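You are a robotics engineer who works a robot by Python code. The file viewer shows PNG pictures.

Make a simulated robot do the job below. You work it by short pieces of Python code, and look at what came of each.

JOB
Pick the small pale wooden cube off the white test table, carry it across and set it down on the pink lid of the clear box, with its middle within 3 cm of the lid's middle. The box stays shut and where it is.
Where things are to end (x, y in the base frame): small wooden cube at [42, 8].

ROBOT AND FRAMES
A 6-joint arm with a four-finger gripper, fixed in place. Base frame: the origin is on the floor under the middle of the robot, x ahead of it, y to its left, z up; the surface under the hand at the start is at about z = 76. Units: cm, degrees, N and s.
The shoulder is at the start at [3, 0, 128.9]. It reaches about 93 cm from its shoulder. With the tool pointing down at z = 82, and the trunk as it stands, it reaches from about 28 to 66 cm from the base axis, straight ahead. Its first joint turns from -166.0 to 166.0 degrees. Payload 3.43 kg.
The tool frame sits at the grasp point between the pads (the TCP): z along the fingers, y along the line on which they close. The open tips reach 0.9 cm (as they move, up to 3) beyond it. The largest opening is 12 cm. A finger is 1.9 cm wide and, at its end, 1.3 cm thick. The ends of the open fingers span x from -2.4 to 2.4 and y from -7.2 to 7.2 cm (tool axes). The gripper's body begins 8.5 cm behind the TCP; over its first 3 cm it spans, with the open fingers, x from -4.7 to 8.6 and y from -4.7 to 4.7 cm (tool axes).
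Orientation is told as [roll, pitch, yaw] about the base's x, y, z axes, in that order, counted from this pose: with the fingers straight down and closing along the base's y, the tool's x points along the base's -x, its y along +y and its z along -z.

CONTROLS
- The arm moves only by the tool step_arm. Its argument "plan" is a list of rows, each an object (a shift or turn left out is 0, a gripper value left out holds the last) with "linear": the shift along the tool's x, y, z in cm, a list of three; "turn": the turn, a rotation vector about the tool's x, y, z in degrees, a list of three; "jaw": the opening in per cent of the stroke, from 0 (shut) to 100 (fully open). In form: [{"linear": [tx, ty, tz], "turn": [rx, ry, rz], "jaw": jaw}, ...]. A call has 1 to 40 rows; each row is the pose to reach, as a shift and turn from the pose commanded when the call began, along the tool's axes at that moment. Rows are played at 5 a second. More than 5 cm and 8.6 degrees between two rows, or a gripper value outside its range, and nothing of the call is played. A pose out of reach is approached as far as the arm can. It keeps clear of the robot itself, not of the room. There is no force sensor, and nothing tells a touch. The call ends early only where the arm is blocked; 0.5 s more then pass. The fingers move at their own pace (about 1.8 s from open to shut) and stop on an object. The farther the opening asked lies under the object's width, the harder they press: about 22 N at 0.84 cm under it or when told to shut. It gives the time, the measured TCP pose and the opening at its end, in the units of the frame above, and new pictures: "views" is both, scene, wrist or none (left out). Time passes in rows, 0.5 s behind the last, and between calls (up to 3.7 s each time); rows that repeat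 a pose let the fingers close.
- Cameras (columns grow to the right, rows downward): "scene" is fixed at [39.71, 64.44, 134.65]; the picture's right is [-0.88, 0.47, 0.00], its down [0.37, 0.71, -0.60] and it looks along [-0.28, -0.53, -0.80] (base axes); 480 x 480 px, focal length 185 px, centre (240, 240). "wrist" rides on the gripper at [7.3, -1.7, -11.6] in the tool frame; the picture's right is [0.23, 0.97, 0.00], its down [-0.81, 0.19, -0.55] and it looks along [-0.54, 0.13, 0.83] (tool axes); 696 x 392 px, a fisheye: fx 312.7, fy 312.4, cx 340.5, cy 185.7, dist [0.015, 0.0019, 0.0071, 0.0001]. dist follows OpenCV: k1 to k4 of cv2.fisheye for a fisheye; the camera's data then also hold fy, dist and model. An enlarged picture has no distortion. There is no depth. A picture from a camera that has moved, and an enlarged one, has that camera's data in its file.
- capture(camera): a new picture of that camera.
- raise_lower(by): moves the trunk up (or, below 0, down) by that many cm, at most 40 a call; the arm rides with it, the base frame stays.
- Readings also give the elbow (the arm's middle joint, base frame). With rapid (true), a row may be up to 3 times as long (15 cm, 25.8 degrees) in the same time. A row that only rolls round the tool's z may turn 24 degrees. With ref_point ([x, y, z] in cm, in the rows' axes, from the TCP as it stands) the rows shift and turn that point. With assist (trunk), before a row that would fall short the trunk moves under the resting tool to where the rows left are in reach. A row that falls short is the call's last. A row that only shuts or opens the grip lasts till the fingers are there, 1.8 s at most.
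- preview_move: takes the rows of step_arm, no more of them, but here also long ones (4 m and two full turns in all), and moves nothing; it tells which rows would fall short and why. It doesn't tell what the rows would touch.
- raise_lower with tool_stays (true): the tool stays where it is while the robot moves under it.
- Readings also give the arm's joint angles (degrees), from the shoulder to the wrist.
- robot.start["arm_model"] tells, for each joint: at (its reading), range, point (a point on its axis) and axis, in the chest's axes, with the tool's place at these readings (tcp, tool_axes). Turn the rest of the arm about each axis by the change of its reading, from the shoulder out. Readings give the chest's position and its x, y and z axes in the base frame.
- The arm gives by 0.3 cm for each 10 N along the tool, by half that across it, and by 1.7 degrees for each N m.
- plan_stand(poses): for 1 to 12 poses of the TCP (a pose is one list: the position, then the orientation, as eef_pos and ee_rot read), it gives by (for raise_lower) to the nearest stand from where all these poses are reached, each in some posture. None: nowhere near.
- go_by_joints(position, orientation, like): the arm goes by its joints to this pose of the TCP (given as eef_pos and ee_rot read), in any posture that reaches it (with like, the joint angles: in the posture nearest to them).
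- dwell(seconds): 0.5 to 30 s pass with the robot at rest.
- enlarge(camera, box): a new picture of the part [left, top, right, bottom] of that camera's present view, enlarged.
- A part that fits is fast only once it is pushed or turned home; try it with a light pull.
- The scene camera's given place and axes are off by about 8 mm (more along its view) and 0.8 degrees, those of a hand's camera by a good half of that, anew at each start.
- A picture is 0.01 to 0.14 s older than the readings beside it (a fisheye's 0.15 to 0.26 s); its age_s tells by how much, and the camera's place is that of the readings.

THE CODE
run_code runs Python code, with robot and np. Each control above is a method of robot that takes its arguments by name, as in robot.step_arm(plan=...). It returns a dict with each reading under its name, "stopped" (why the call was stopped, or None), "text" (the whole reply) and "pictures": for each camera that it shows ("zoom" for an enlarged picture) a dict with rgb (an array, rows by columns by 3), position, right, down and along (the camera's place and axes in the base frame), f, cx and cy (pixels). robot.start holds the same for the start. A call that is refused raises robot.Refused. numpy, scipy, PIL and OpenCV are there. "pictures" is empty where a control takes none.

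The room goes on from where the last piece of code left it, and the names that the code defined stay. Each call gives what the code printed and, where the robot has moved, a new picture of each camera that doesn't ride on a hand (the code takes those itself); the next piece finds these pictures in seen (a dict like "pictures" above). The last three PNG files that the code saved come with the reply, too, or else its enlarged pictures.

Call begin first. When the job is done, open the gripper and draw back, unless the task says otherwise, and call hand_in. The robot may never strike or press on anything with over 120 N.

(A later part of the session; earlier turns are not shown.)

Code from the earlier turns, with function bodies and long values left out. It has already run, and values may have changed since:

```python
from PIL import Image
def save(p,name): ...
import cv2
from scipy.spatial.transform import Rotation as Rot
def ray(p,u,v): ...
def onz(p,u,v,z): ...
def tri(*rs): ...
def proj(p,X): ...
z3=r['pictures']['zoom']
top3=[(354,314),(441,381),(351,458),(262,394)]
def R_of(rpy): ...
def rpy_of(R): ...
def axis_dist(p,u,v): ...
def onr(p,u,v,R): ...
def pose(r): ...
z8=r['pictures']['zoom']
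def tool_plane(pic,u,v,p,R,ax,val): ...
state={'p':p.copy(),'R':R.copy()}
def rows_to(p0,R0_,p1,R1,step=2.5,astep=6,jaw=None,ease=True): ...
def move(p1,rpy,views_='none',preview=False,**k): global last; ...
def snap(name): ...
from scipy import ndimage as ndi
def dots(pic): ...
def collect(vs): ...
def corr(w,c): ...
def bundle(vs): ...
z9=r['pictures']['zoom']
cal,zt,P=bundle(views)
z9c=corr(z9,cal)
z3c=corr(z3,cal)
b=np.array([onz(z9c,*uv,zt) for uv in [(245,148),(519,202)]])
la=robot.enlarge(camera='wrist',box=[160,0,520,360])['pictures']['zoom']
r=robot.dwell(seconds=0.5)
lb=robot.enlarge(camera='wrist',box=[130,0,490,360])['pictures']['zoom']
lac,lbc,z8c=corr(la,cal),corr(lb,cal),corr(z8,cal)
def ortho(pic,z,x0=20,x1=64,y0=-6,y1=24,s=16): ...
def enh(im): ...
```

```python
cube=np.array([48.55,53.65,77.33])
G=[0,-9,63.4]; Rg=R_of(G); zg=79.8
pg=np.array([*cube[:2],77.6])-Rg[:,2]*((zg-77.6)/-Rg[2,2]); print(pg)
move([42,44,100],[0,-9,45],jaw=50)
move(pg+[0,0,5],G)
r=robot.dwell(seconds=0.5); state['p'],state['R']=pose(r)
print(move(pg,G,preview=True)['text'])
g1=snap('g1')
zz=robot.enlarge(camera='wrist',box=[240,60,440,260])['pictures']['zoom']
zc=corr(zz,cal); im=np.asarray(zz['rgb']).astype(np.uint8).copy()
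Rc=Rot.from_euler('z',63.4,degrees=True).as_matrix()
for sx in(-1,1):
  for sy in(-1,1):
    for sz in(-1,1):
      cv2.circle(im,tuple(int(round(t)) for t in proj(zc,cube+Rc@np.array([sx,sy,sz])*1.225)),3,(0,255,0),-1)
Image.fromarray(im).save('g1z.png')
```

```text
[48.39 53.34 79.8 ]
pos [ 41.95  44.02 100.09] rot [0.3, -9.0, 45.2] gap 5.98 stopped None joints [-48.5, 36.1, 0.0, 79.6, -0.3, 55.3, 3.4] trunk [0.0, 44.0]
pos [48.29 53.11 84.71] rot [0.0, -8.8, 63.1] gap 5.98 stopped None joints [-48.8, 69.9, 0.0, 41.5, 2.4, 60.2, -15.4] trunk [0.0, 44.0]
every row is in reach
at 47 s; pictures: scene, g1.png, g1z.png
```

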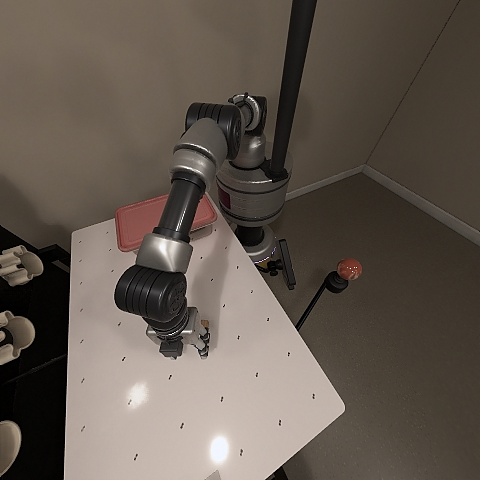

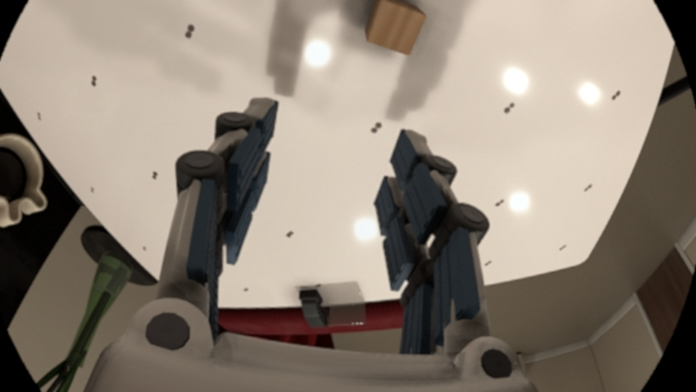

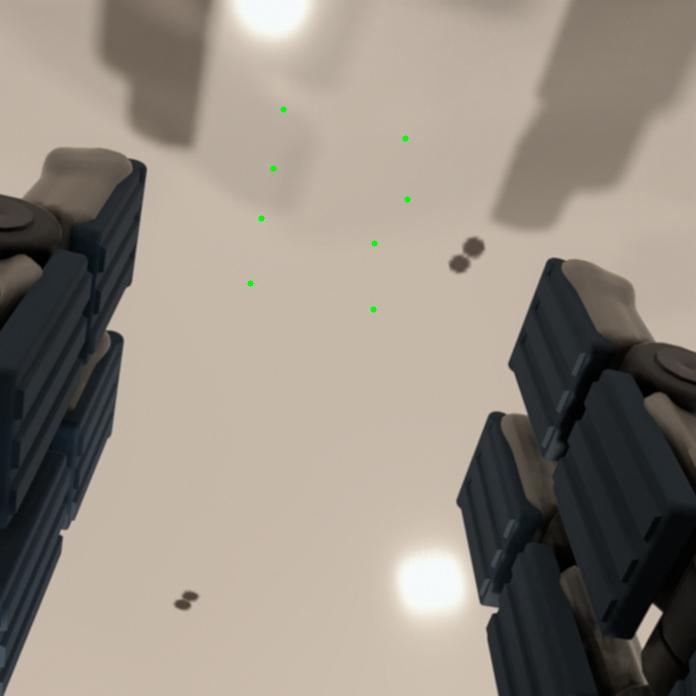

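```python
print('from g1',onz(corr(g1,cal),396,27,78.55))
move([46.5,50,92],G)
move([41,44,91],G)
r=robot.dwell(seconds=1); state['p'],state['R']=pose(r); g2=snap('g2')
robot.dwell(seconds=3); g3=snap('g3')
d=np.abs(np.asarray(g2['rgb']).astype(float)-np.asarray(g3['rgb'])).mean(2); print('max change',ndi.gaussian_filter(d,2).max())
```

```text
from g1 [44.01 48.58 78.55]
pos [46.7  50.02 92.23] rot [-0.1, -9.0, 63.7] gap 5.98 stopped None joints [-48.0, 55.4, 0.0, 57.6, 2.7, 58.3, -16.8] trunk [0.0, 44.0]
pos [40.86 44.04 90.81] rot [-0.2, -9.1, 63.2] gap 5.98 stopped None joints [-48.4, 42.1, 0.0, 86.4, 3.2, 42.7, -16.9] trunk [0.0, 44.0]
max change 18.61874473362747
at 54 s; pictures: scene, g2.png, g3.png
```

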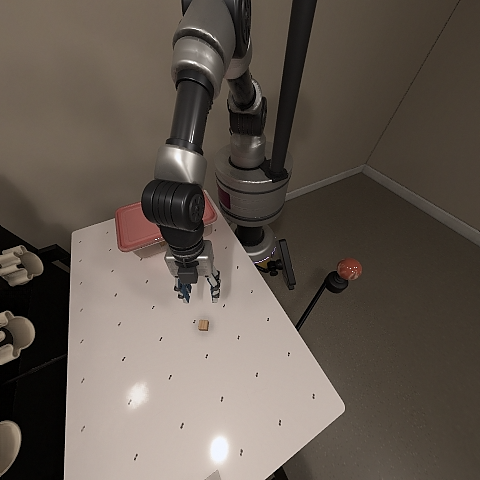

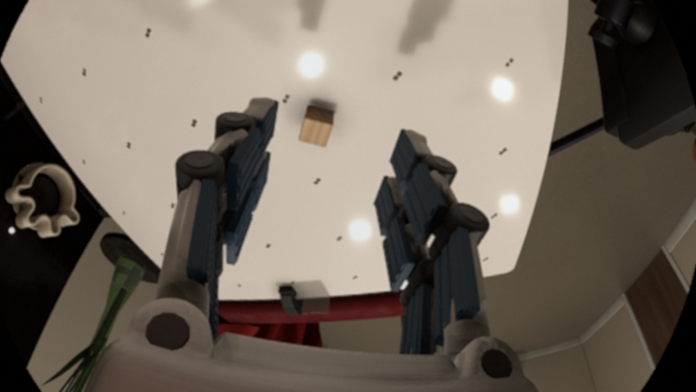

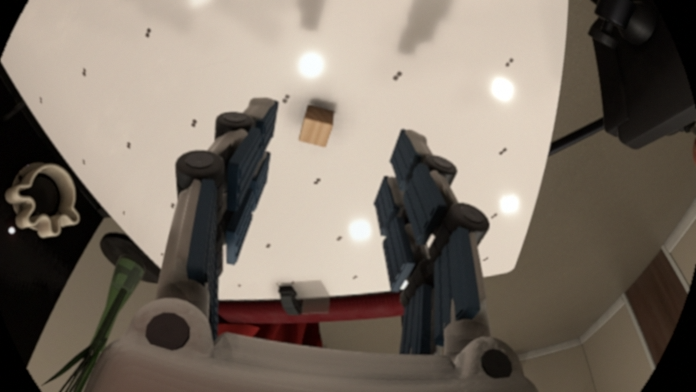

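```python
ds=ndi.gaussian_filter(d,2); print('where change',np.unravel_index(ds.argmax(),ds.shape),'at cube',ds[100:150,295:340].max())
z10=robot.enlarge(camera='wrist',box=[278,84,358,164])['pictures']['zoom']; save(z10,'z10.png')
```

```text
where change (np.int64(66), np.int64(315)) at cube 15.316320902877143
at 54 s; pictures: z10.png
```

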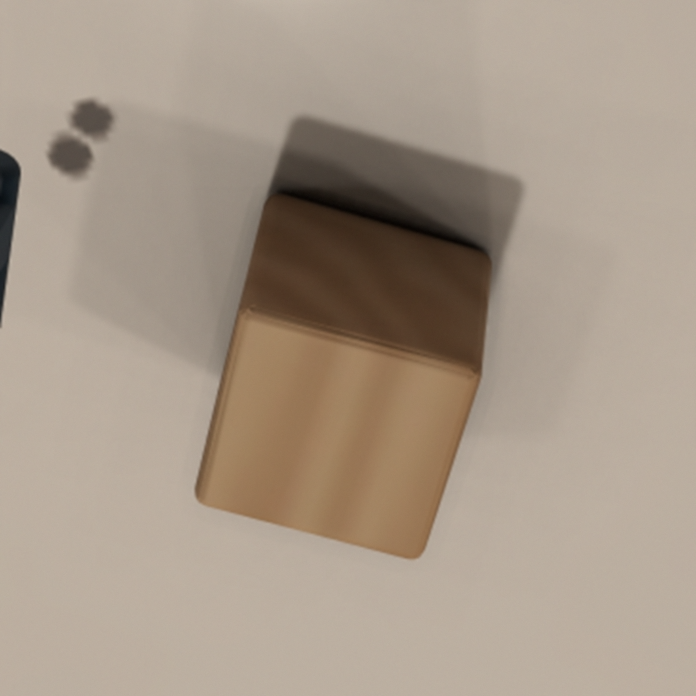

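```python
print('mean brightness',np.mean(g2['rgb'][:200]),np.mean(g3['rgb'][:200]))
zc=corr(z10,cal)
Q=np.array([onz(zc,*uv,zt+2.48) for uv in [(242,308),(483,372),(421,562),(193,500)]])
angs=[float(np.degrees(np.arctan2(*(Q[i]-Q[i-1])[[1,0]]))) for i in range(4)]
print(Q.mean(0),angs,[np.linalg.norm(Q[i]-Q[i-1]) for i in range(4)])
cyaw=float(np.mean(np.mod(angs,90))); cube=np.array([*Q.mean(0)[:2],77.33]); print(cube,cyaw)
def overlay(name,box,c,yaw):
    zz=robot.enlarge(camera='wrist',box=box)['pictures']['zoom']
    zc=corr(zz,cal); im=np.asarray(zz['rgb']).astype(np.uint8).copy()
    Rc=Rot.from_euler('z',yaw,degrees=True).as_matrix()
    for sx in(-1,1):
      for sy in(-1,1):
        for sz in(-1,1):
          cv2.circle(im,tuple(int(round(t)) for t in proj(zc,c+Rc@np.array([sx,sy,sz])*1.225)),3,(0,255,0),-1)
    Image.fromarray(im).save(name); return zc
G=[0,-4,cyaw]; Rg=R_of(G); zg=79.65
pg=np.array([*cube[:2],77.6])-Rg[:,2]*((zg-77.6)/-Rg[2,2]); print(pg)
print(move(pg,G,preview=True)['text'])
move(pg+[0,0,4],G,step=1.5)
r=robot.dwell(seconds=0.5); state['p'],state['R']=pose(r)
zc=overlay('g4z.png',[240,30,440,230],cube,cyaw)
```

```text
mean brightness 133.15042624521072 144.0031082375479
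[44.   48.65 78.59] [-120.2042284082913, 150.67917956579944, 60.16334121582126, -30.639400140285655] [np.float64(2.3717305836112508), np.float64(2.453377053749488), np.float64(2.428356456415157), np.float64(2.4687351783576834)]
[44.   48.65 77.33] 59.99972305826094
[43.93 48.52 79.65]
every row is in reach
pos [43.99 48.46 83.59] rot [0.1, -4.2, 60.4] gap 5.98 stopped None joints [-49.5, 60.2, 0.0, 63.3, 1.0, 52.5, -11.5] trunk [0.0, 44.0]
at 57 s; pictures: scene, g4z.png
```

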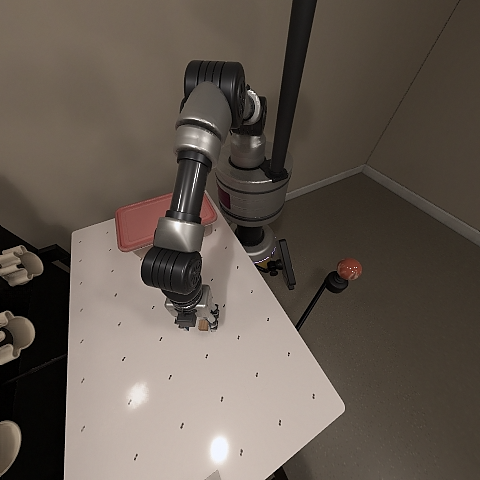

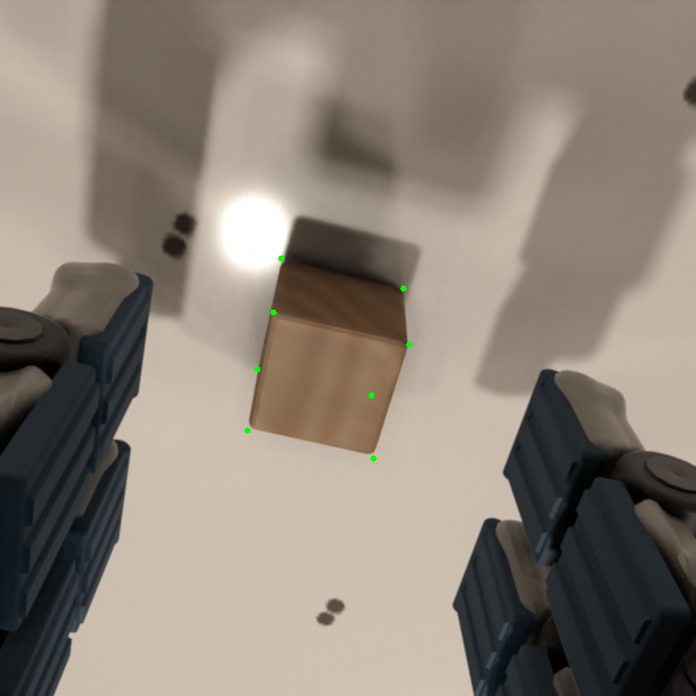

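```python
move(pg,G,step=1.0)
r=robot.dwell(seconds=0.5); state['p'],state['R']=pose(r); print(state['p'],r['ee_rot'])
print('cube in tool',state['R'].T@(cube-state['p']))
zc=overlay('g5z.png',[240,50,440,250],cube,cyaw)
```

```text
pos [44.05 48.49 79.79] rot [-0.1, -3.7, 60.0] gap 5.98 stopped None joints [-49.6, 64.5, 0.0, 61.7, 0.9, 50.1, -10.8] trunk [0.0, 44.0]
[44.04 48.49 79.82] [-0.1, -3.7, 60.0]
cube in tool [0.05 0.12 2.49]
at 59 s; pictures: scene, g5z.png
```

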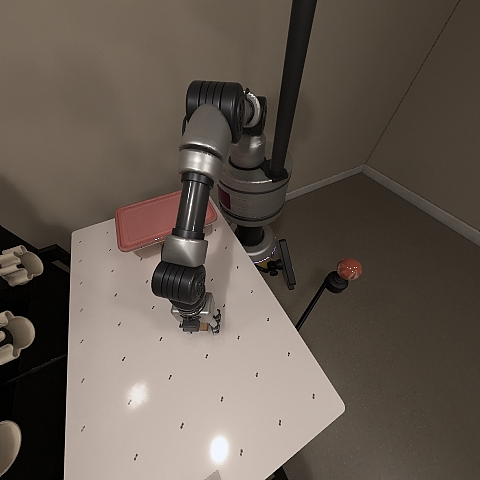

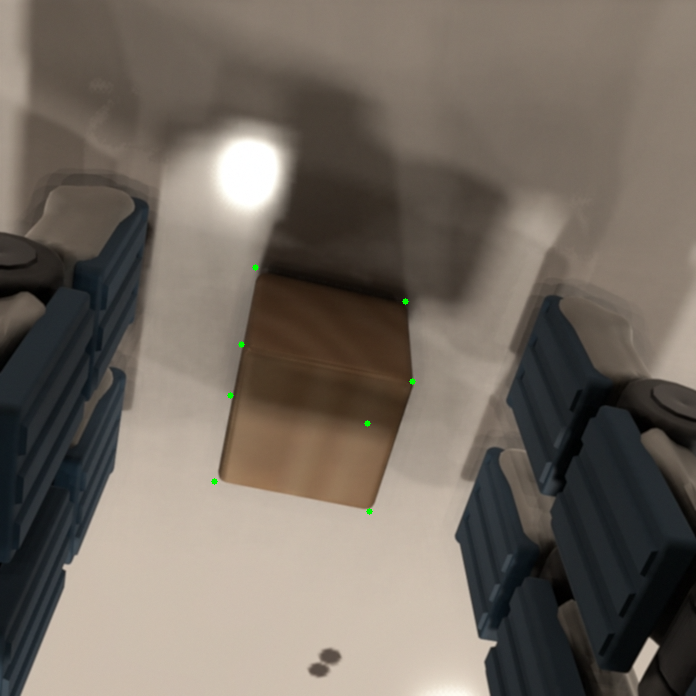

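```python
r=robot.step_arm(plan=[{'jaw':32},{'jaw':24},{'jaw':19},{'jaw':13},{'jaw':13},{'jaw':13}]); print(r['text'])
state['p'],state['R']=pose(r); pgrasp,Rgrasp=pose(r)
za=robot.enlarge(camera='wrist',box=[240,50,440,250])['pictures']['zoom']; save(za,'h0.png')
move(state['p']+[0,0,5],r['ee_rot'],step=1.0)
r=robot.dwell(seconds=0.5); state['p'],state['R']=pose(r)
zb=robot.enlarge(camera='wrist',box=[240,50,440,250])['pictures']['zoom']; save(zb,'h1.png')
```

```text
t: 60.9
eef_pos: [44.05, 48.49, 79.82]
ee_rot: [0.4, -3.7, 59.9]
finger_gap: 2.54
joint angles: [-49.4, 64.6, 0.0, 61.6, 1.5, 50.3, -11.4]
elbow: [24.98, 25.54, 120.9]
joints allow a turn about the tool's z of: [180.0, -160.0]
trunk travel left (down, up): [0.0, 44.0]
chest position: [0.09, 0.06, 108.93]
chest axes: [[1.0, 0.0, 0.0], [0.0, 1.0, 0.0], [0.0, 0.0, 1.0]]
pos [43.82 48.57 84.81] rot [0.5, -3.6, 59.9] gap 2.54 stopped None joints [-49.5, 59.6, 0.0, 62.6, 1.4, 54.3, -11.2] trunk [0.0, 44.0]
at 64 s; pictures: scene, h0.png, h1.png
```

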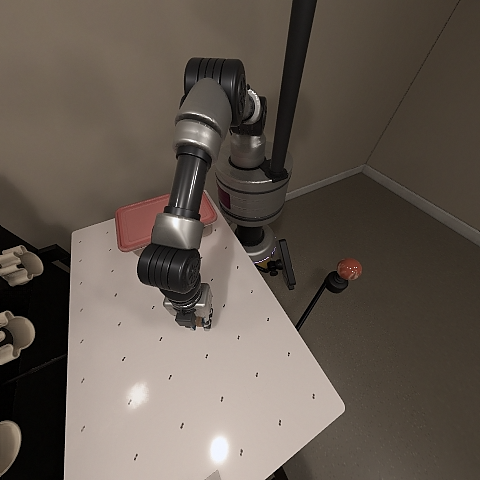

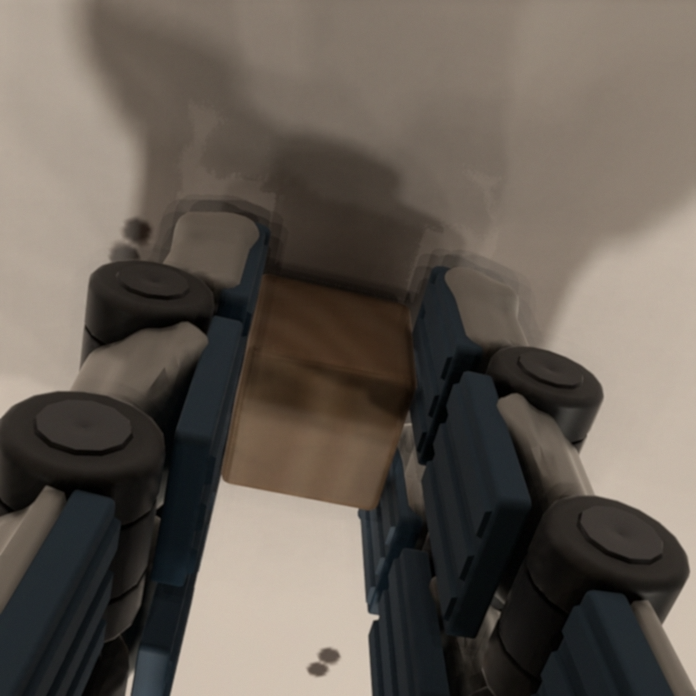

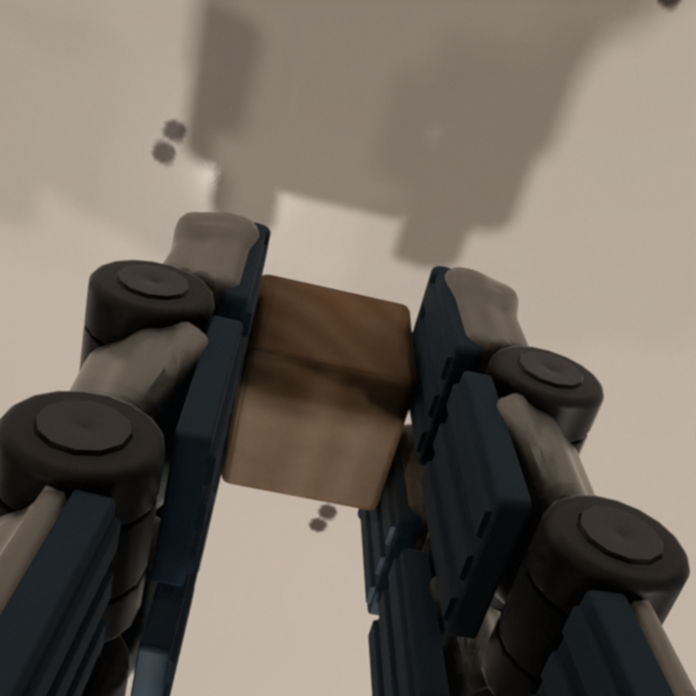

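```python
off=Rgrasp.T@(cube-pgrasp); print(off)
move([42,44,99],[0,-3.7,60],step=2)
Pl=[0,-3.7,88]; Rp=R_of(Pl)
move([42.15,8.1,98],Pl,step=2.5)
r=robot.dwell(seconds=0.5); state['p'],state['R']=pose(r)
k1=snap('k1')
zs=robot.enlarge(camera='scene',box=[100,160,240,300])['pictures']['zoom']; save(zs,'zs.png')
kc=corr(k1,cal); im=np.asarray(k1['rgb']).astype(np.uint8).copy()
for X in [(28.49,1.34,85.9),(28.85,16.11,86.0),(55.4,15.75,86.0),(55.1,0.8,86),(42,8,86)]:
    cv2.circle(im,tuple(int(round(t)) for t in proj(kc,X)),3,(0,255,0),-1)
Image.fromarray(im).save('k1.png')
```

```text
[0.05 0.1  2.49]
pos [42.   44.06 98.9 ] rot [0.0, -4.0, 59.9] gap 2.54 stopped None joints [-48.2, 40.6, 0.0, 73.1, 0.9, 62.5, -12.1] trunk [0.0, 44.0]
pos [42.04  8.08 98.1 ] rot [-0.3, -3.2, 87.7] gap 2.54 stopped None joints [-9.8, 15.2, 0.0, 117.0, 4.3, 47.0, -80.7] trunk [0.0, 44.0]
at 72 s; pictures: scene, zs.png, k1.png
```

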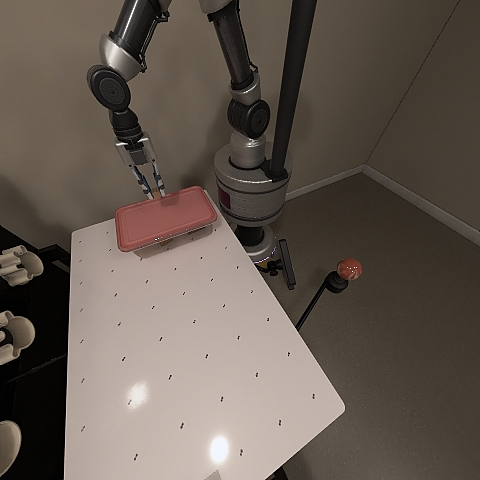

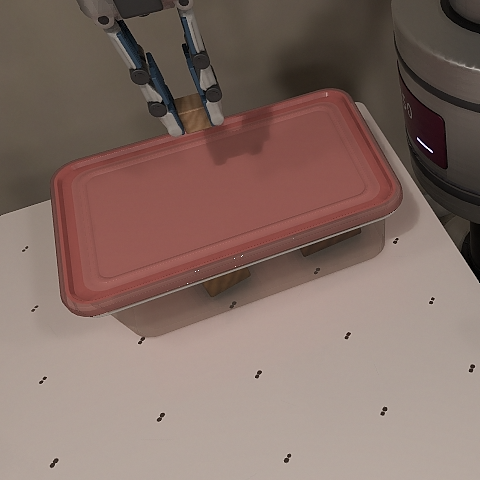

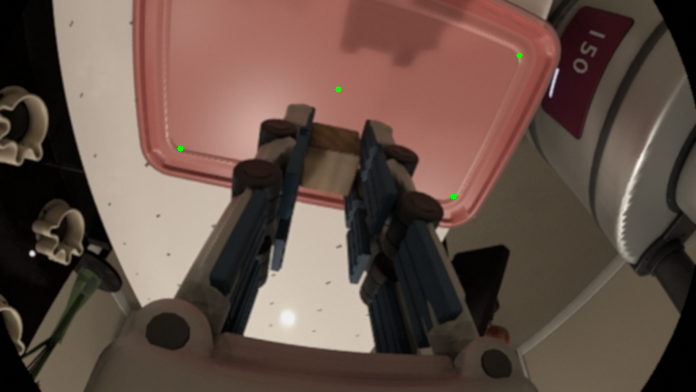

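```python
pt=np.array([42.15,8.2,0])-Rp@off*[1,1,0]; print(pt)
def at(z,name):
    move([pt[0],pt[1],z],Pl,step=1.0)
    r=robot.dwell(seconds=0.5); state['p'],state['R']=pose(r); print(state['p'],r['ee_rot'])
    a=robot.enlarge(camera='scene',box=[140,190,190,240])['pictures']['zoom']; save(a,name+'s.png')
    b=robot.enlarge(camera='wrist',box=[250,40,430,220])['pictures']['zoom']; save(b,name+'w.png')
    return state['p'].copy(),a,b
A1=at(91.0,'d1')
```

```text
[42.25  8.09  0.  ]
pos [42.28  7.98 91.14] rot [0.1, -3.9, 88.1] gap 2.54 stopped None joints [-9.3, 23.4, 0.0, 120.1, 6.6, 36.0, -84.1] trunk [0.0, 44.0]
[42.28  7.98 91.16] [0.1, -3.9, 88.1]
at 75 s; pictures: scene, d1s.png, d1w.png
```

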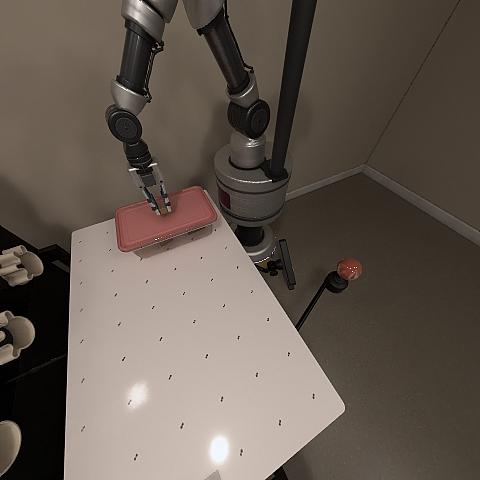

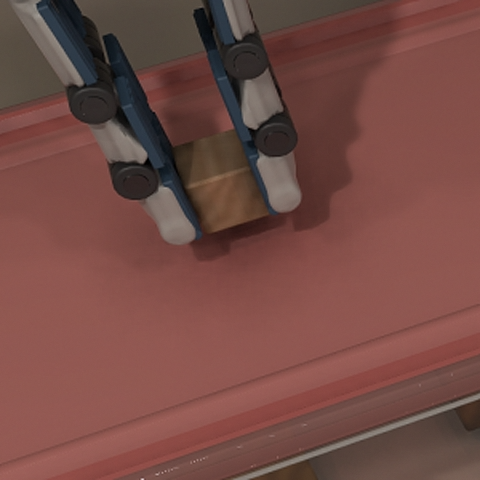

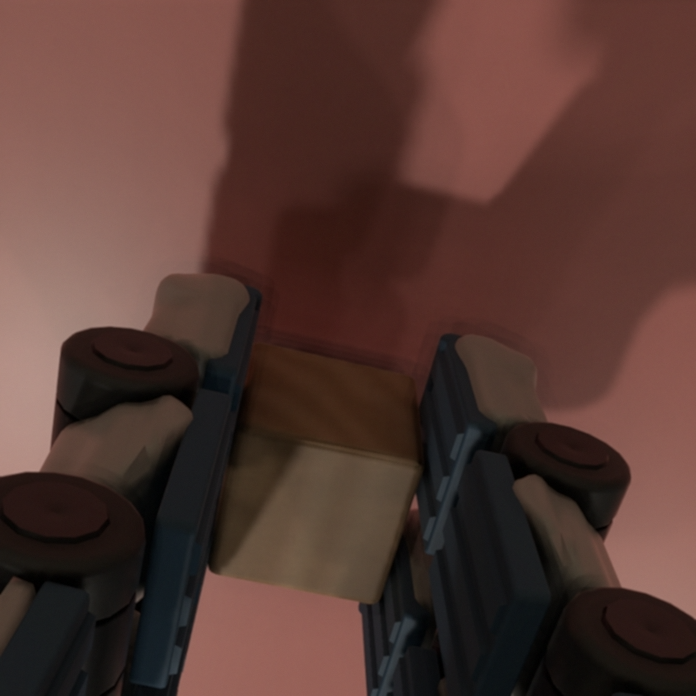

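```python
A2=at(90.25,'d2')
def big(a,box=(130,130,370,310),k=3):
    im=np.asarray(a['rgb']).astype(float)[box[1]:box[3],box[0]:box[2]]
    im=np.clip((im-20)*1.9,0,255).astype(np.uint8); return cv2.resize(im,None,fx=k,fy=k,interpolation=cv2.INTER_CUBIC)
Image.fromarray(np.vstack([big(A1[1]),big(A2[1])])).save('cmp.png')
```

```text
pos [42.14  8.15 90.29] rot [0.1, -3.9, 88.1] gap 2.54 stopped None joints [-9.4, 24.5, 0.0, 120.5, 6.8, 34.5, -84.3] trunk [0.0, 44.0]
[42.14  8.15 90.3 ] [0.1, -3.9, 88.1]
at 76 s; pictures: scene, d2s.png, d2w.png, cmp.png
```

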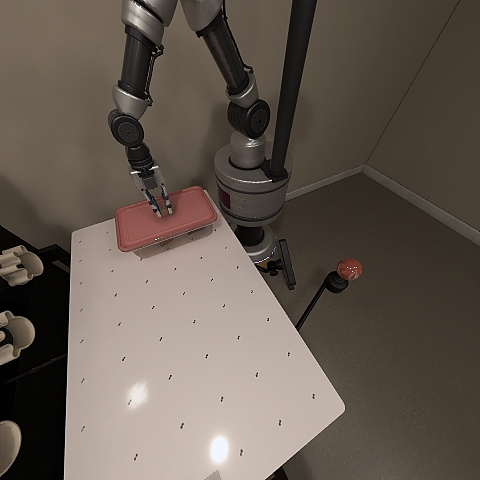

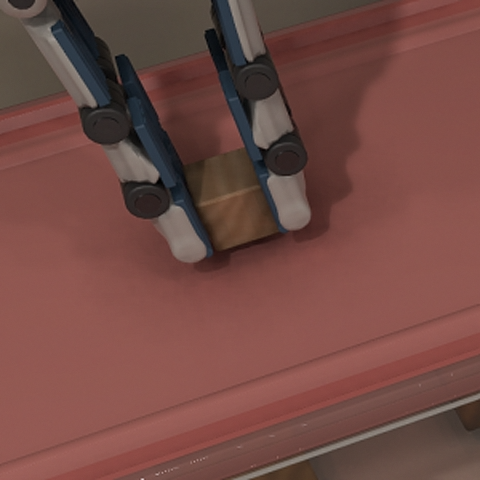

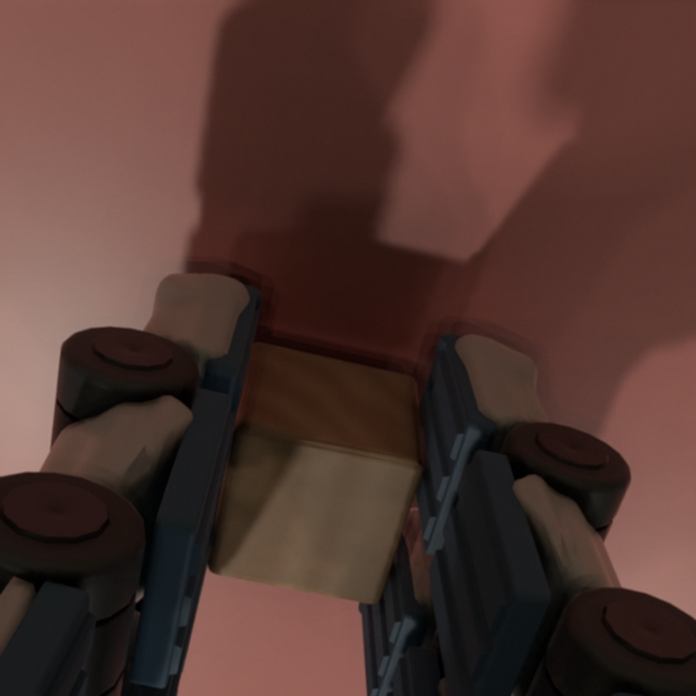

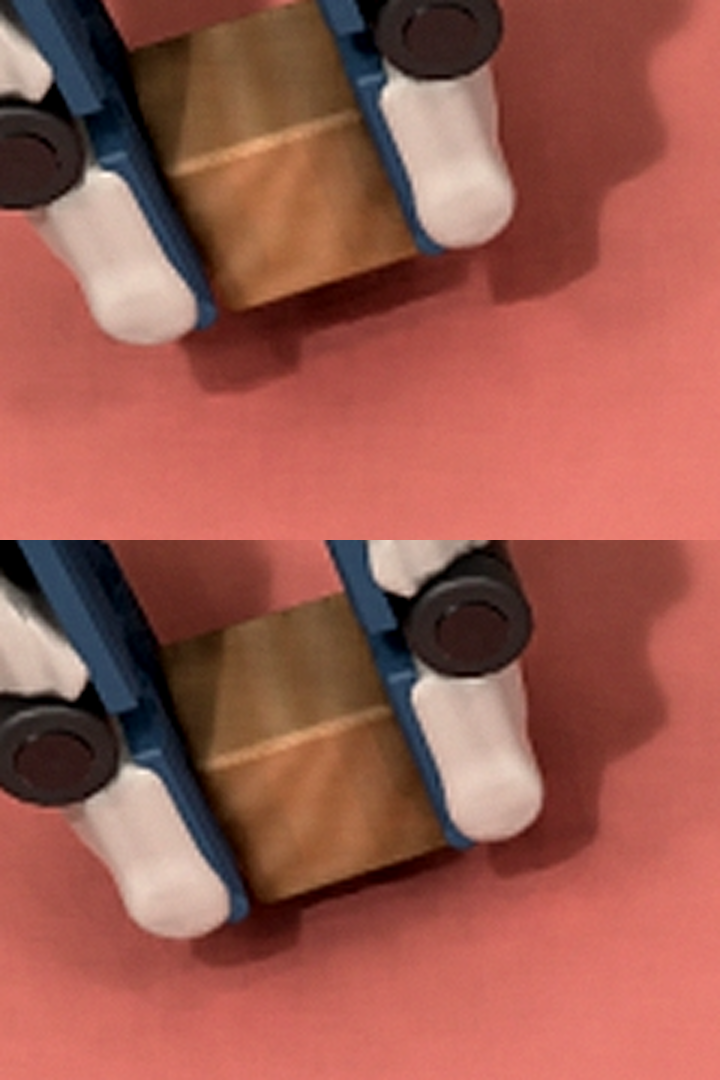

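```python
A3=at(89.7,'d3')
Image.fromarray(np.vstack([big(A2[1]),big(A3[1])])).save('cmp.png')
```

```text
pos [42.24  8.14 89.88] rot [0.0, -3.4, 88.0] gap 2.54 stopped None joints [-9.7, 25.0, 0.0, 120.4, 5.9, 34.1, -83.4] trunk [0.0, 44.0]
[42.25  8.14 89.88] [0.0, -3.4, 88.0]
at 77 s; pictures: scene, d3s.png, d3w.png, cmp.png
```

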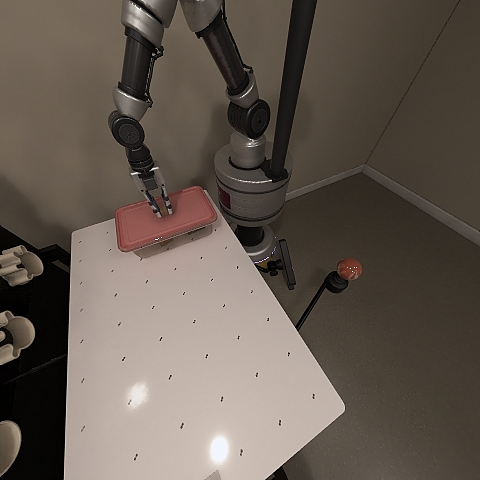

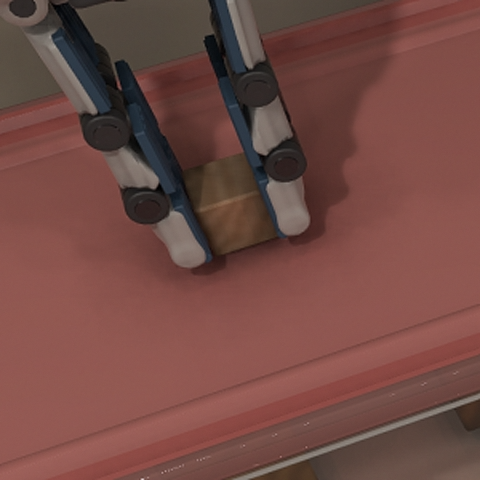

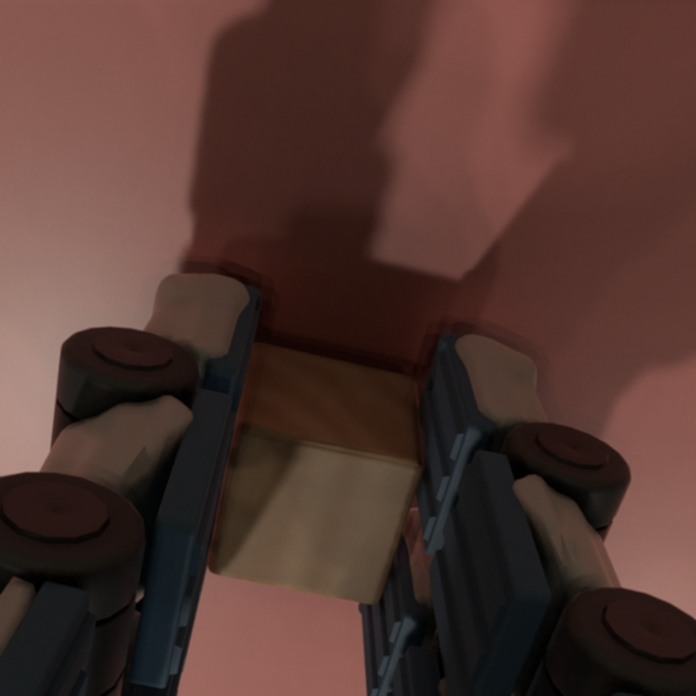

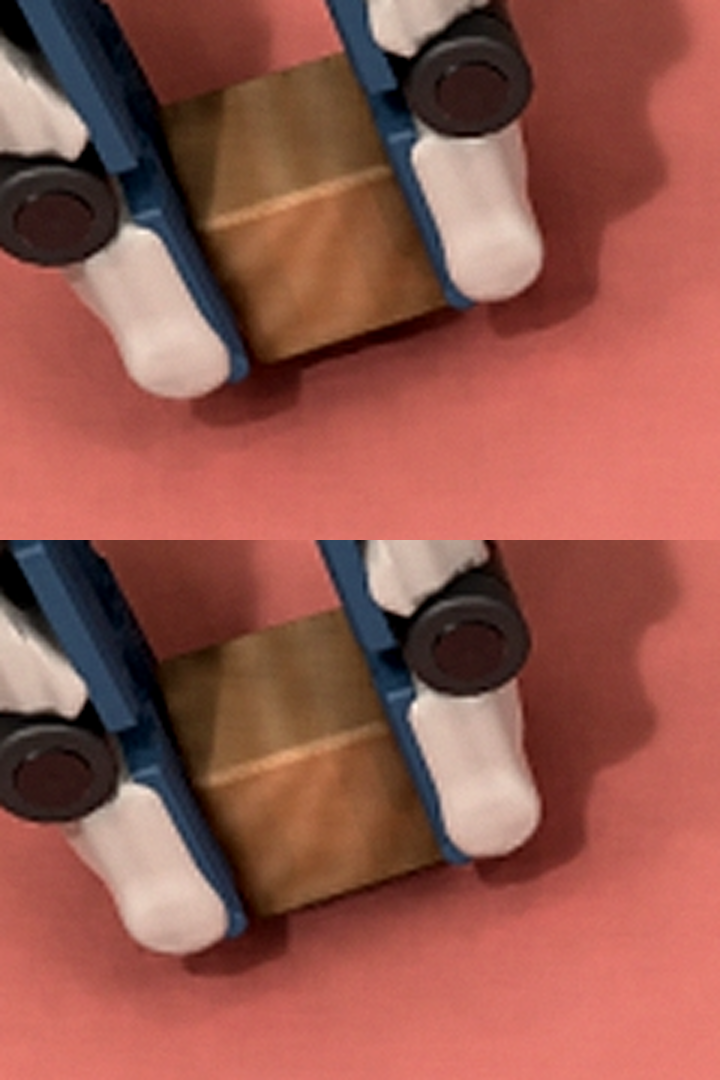

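```python
dz=state['R'].T@np.array([0,0,-0.22])
r=robot.step_arm(plan=[{'linear':(dz/2).tolist()},{'linear':dz.tolist()},{'linear':dz.tolist()}]); state['p'],state['R']=pose(r); print(state['p'],r['ee_rot'],r['finger_gap'],r['stopped'])
a=robot.enlarge(camera='scene',box=[140,190,190,240])['pictures']['zoom']
Image.fromarray(np.vstack([big(A3[1]),big(a)])).save('cmp.png')
```

```text
[42.25  8.14 89.86] [-0.1, -3.4, 88.0] 2.54 None
at 78 s; pictures: scene, cmp.png
```

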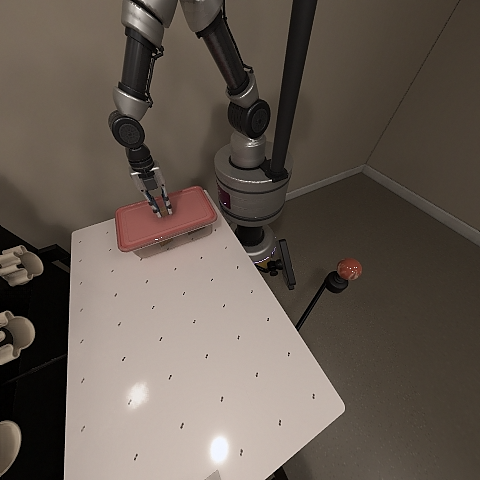

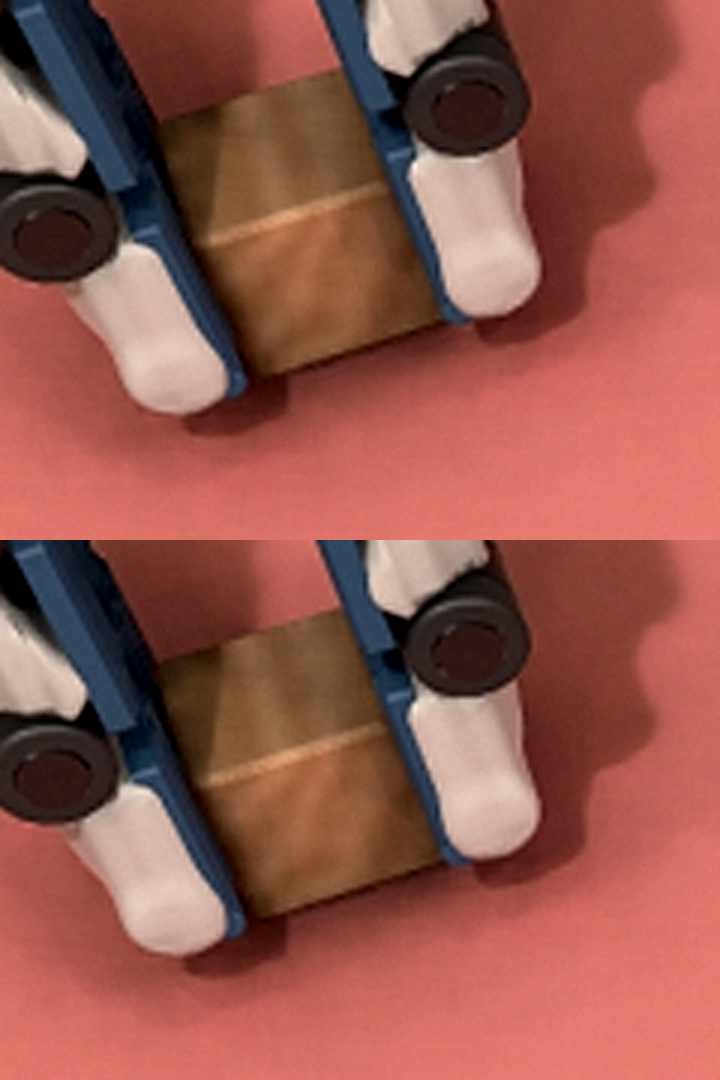

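```python
up=(state['R'].T@np.array([0,0,0.25])).tolist()
r=robot.step_arm(plan=[{'linear':up},{'linear':up},{'linear':up,'jaw':19},{'linear':up,'jaw':24},{'linear':up,'jaw':32},{'linear':up,'jaw':45},{'linear':up,'jaw':60},{'linear':up,'jaw':60}])
state['p'],state['R']=pose(r); print(state['p'],r['finger_gap'],r['stopped'])
move(state['p']+[0,0,13],r['ee_rot'],step=1.5)
move([38,8,104],[0,15,0],jaw=100); r=robot.dwell(seconds=1); state['p'],state['R']=pose(r)
fa=robot.enlarge(camera='wrist',box=[160,0,520,360])['pictures']['zoom']; save(fa,'fa.png')
fs=robot.enlarge(camera='scene',box=[100,160,240,300])['pictures']['zoom']; save(fs,'fs.png')
```

```text
[42.22  8.1  89.58] 7.24 None
pos [ 42.46   8.19 102.65] rot [-0.1, -3.6, 88.2] gap 7.24 stopped None joints [-9.7, 11.8, 0.0, 112.6, 4.1, 54.9, -80.9] trunk [0.0, 44.0]
pos [ 37.83   7.83 103.96] rot [-0.2, 14.9, -0.3] gap 12.02 stopped None joints [-10.9, 14.5, 0.0, 107.7, 2.9, 72.5, 9.9] trunk [0.0, 44.0]
at 88 s; pictures: scene, fa.png, fs.png
```

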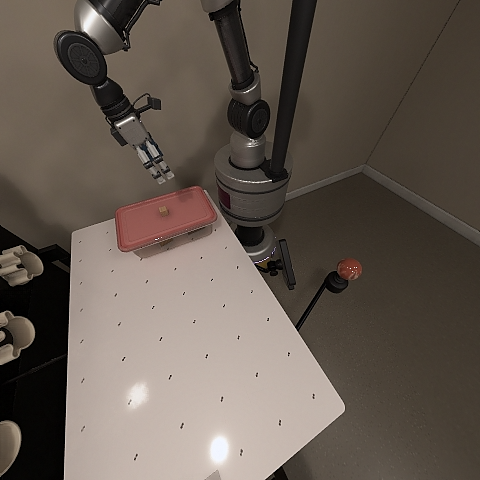

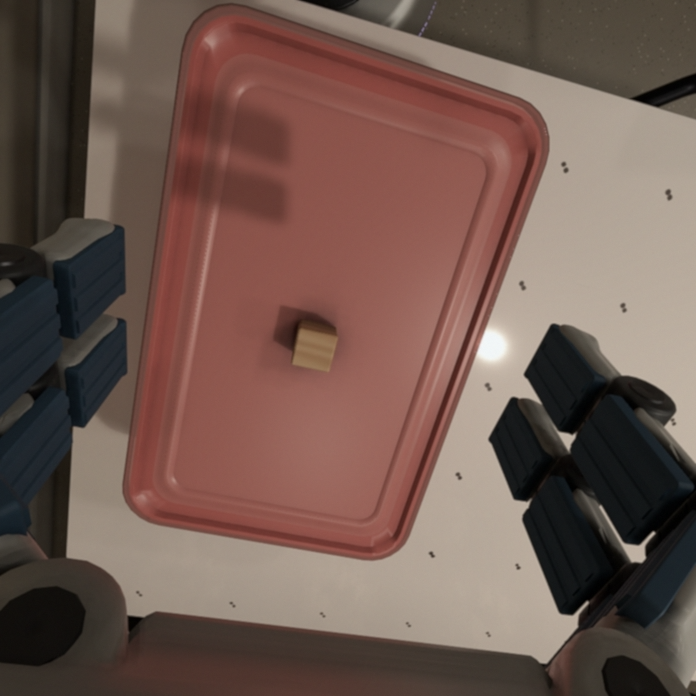

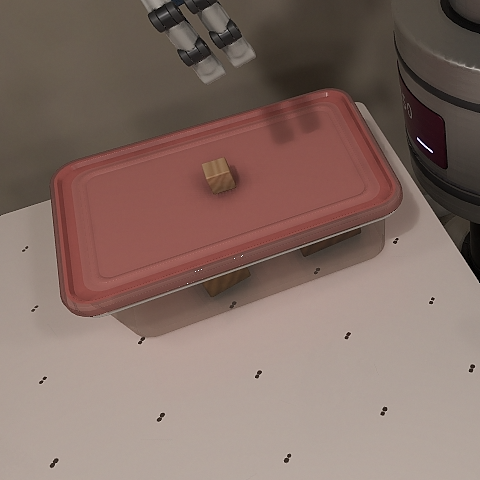

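```python
fc=corr(fa,cal)
C=np.array([onz(fc,*uv,88.6) for uv in [(298,329),(337,335),(330,372),(292,365)]]).mean(0)
L=np.array([onz(fc,*uv,86.1) for uv in [(245,86),(486,154),(376,517),(178,483)]]).mean(0)
print('cube',C,'lid middle',L,'offset',np.linalg.norm((C-L)[:2]),'from goal',np.linalg.norm(C[:2]-[42,8]))
move([33,34,108],[0,0,0]); robot.dwell(seconds=4)
fs2=robot.enlarge(camera='scene',box=[100,160,240,300])['pictures']['zoom']; save(fs2,'fs2.png')
```

```text
cube [42.42  8.3  88.6 ] lid middle [42.07  8.57 86.1 ] offset 0.44723806967490626 from goal 0.5144321712348802
pos [ 33.12  34.14 108.02] rot [-0.1, 0.3, -0.2] gap 12.02 stopped None joints [-48.4, 17.2, 0.0, 94.8, 0.2, 68.4, 48.5] trunk [0.0, 44.0]
at 96 s; pictures: scene, fs2.png
```

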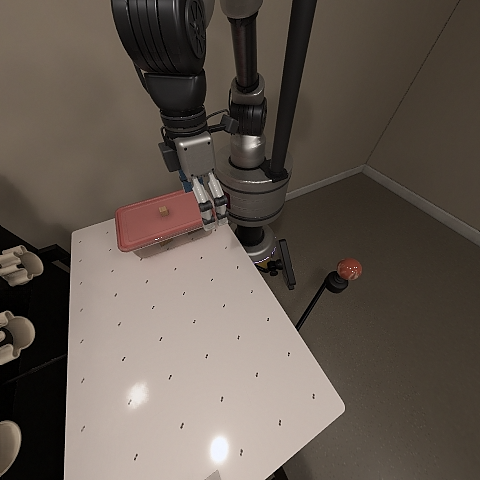

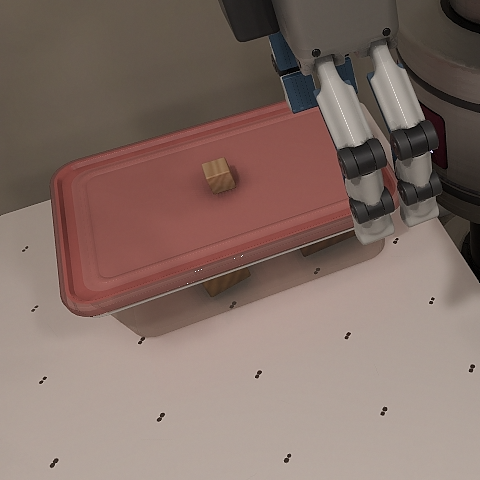

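Request:
hand_in()

```text
Handed in.
```

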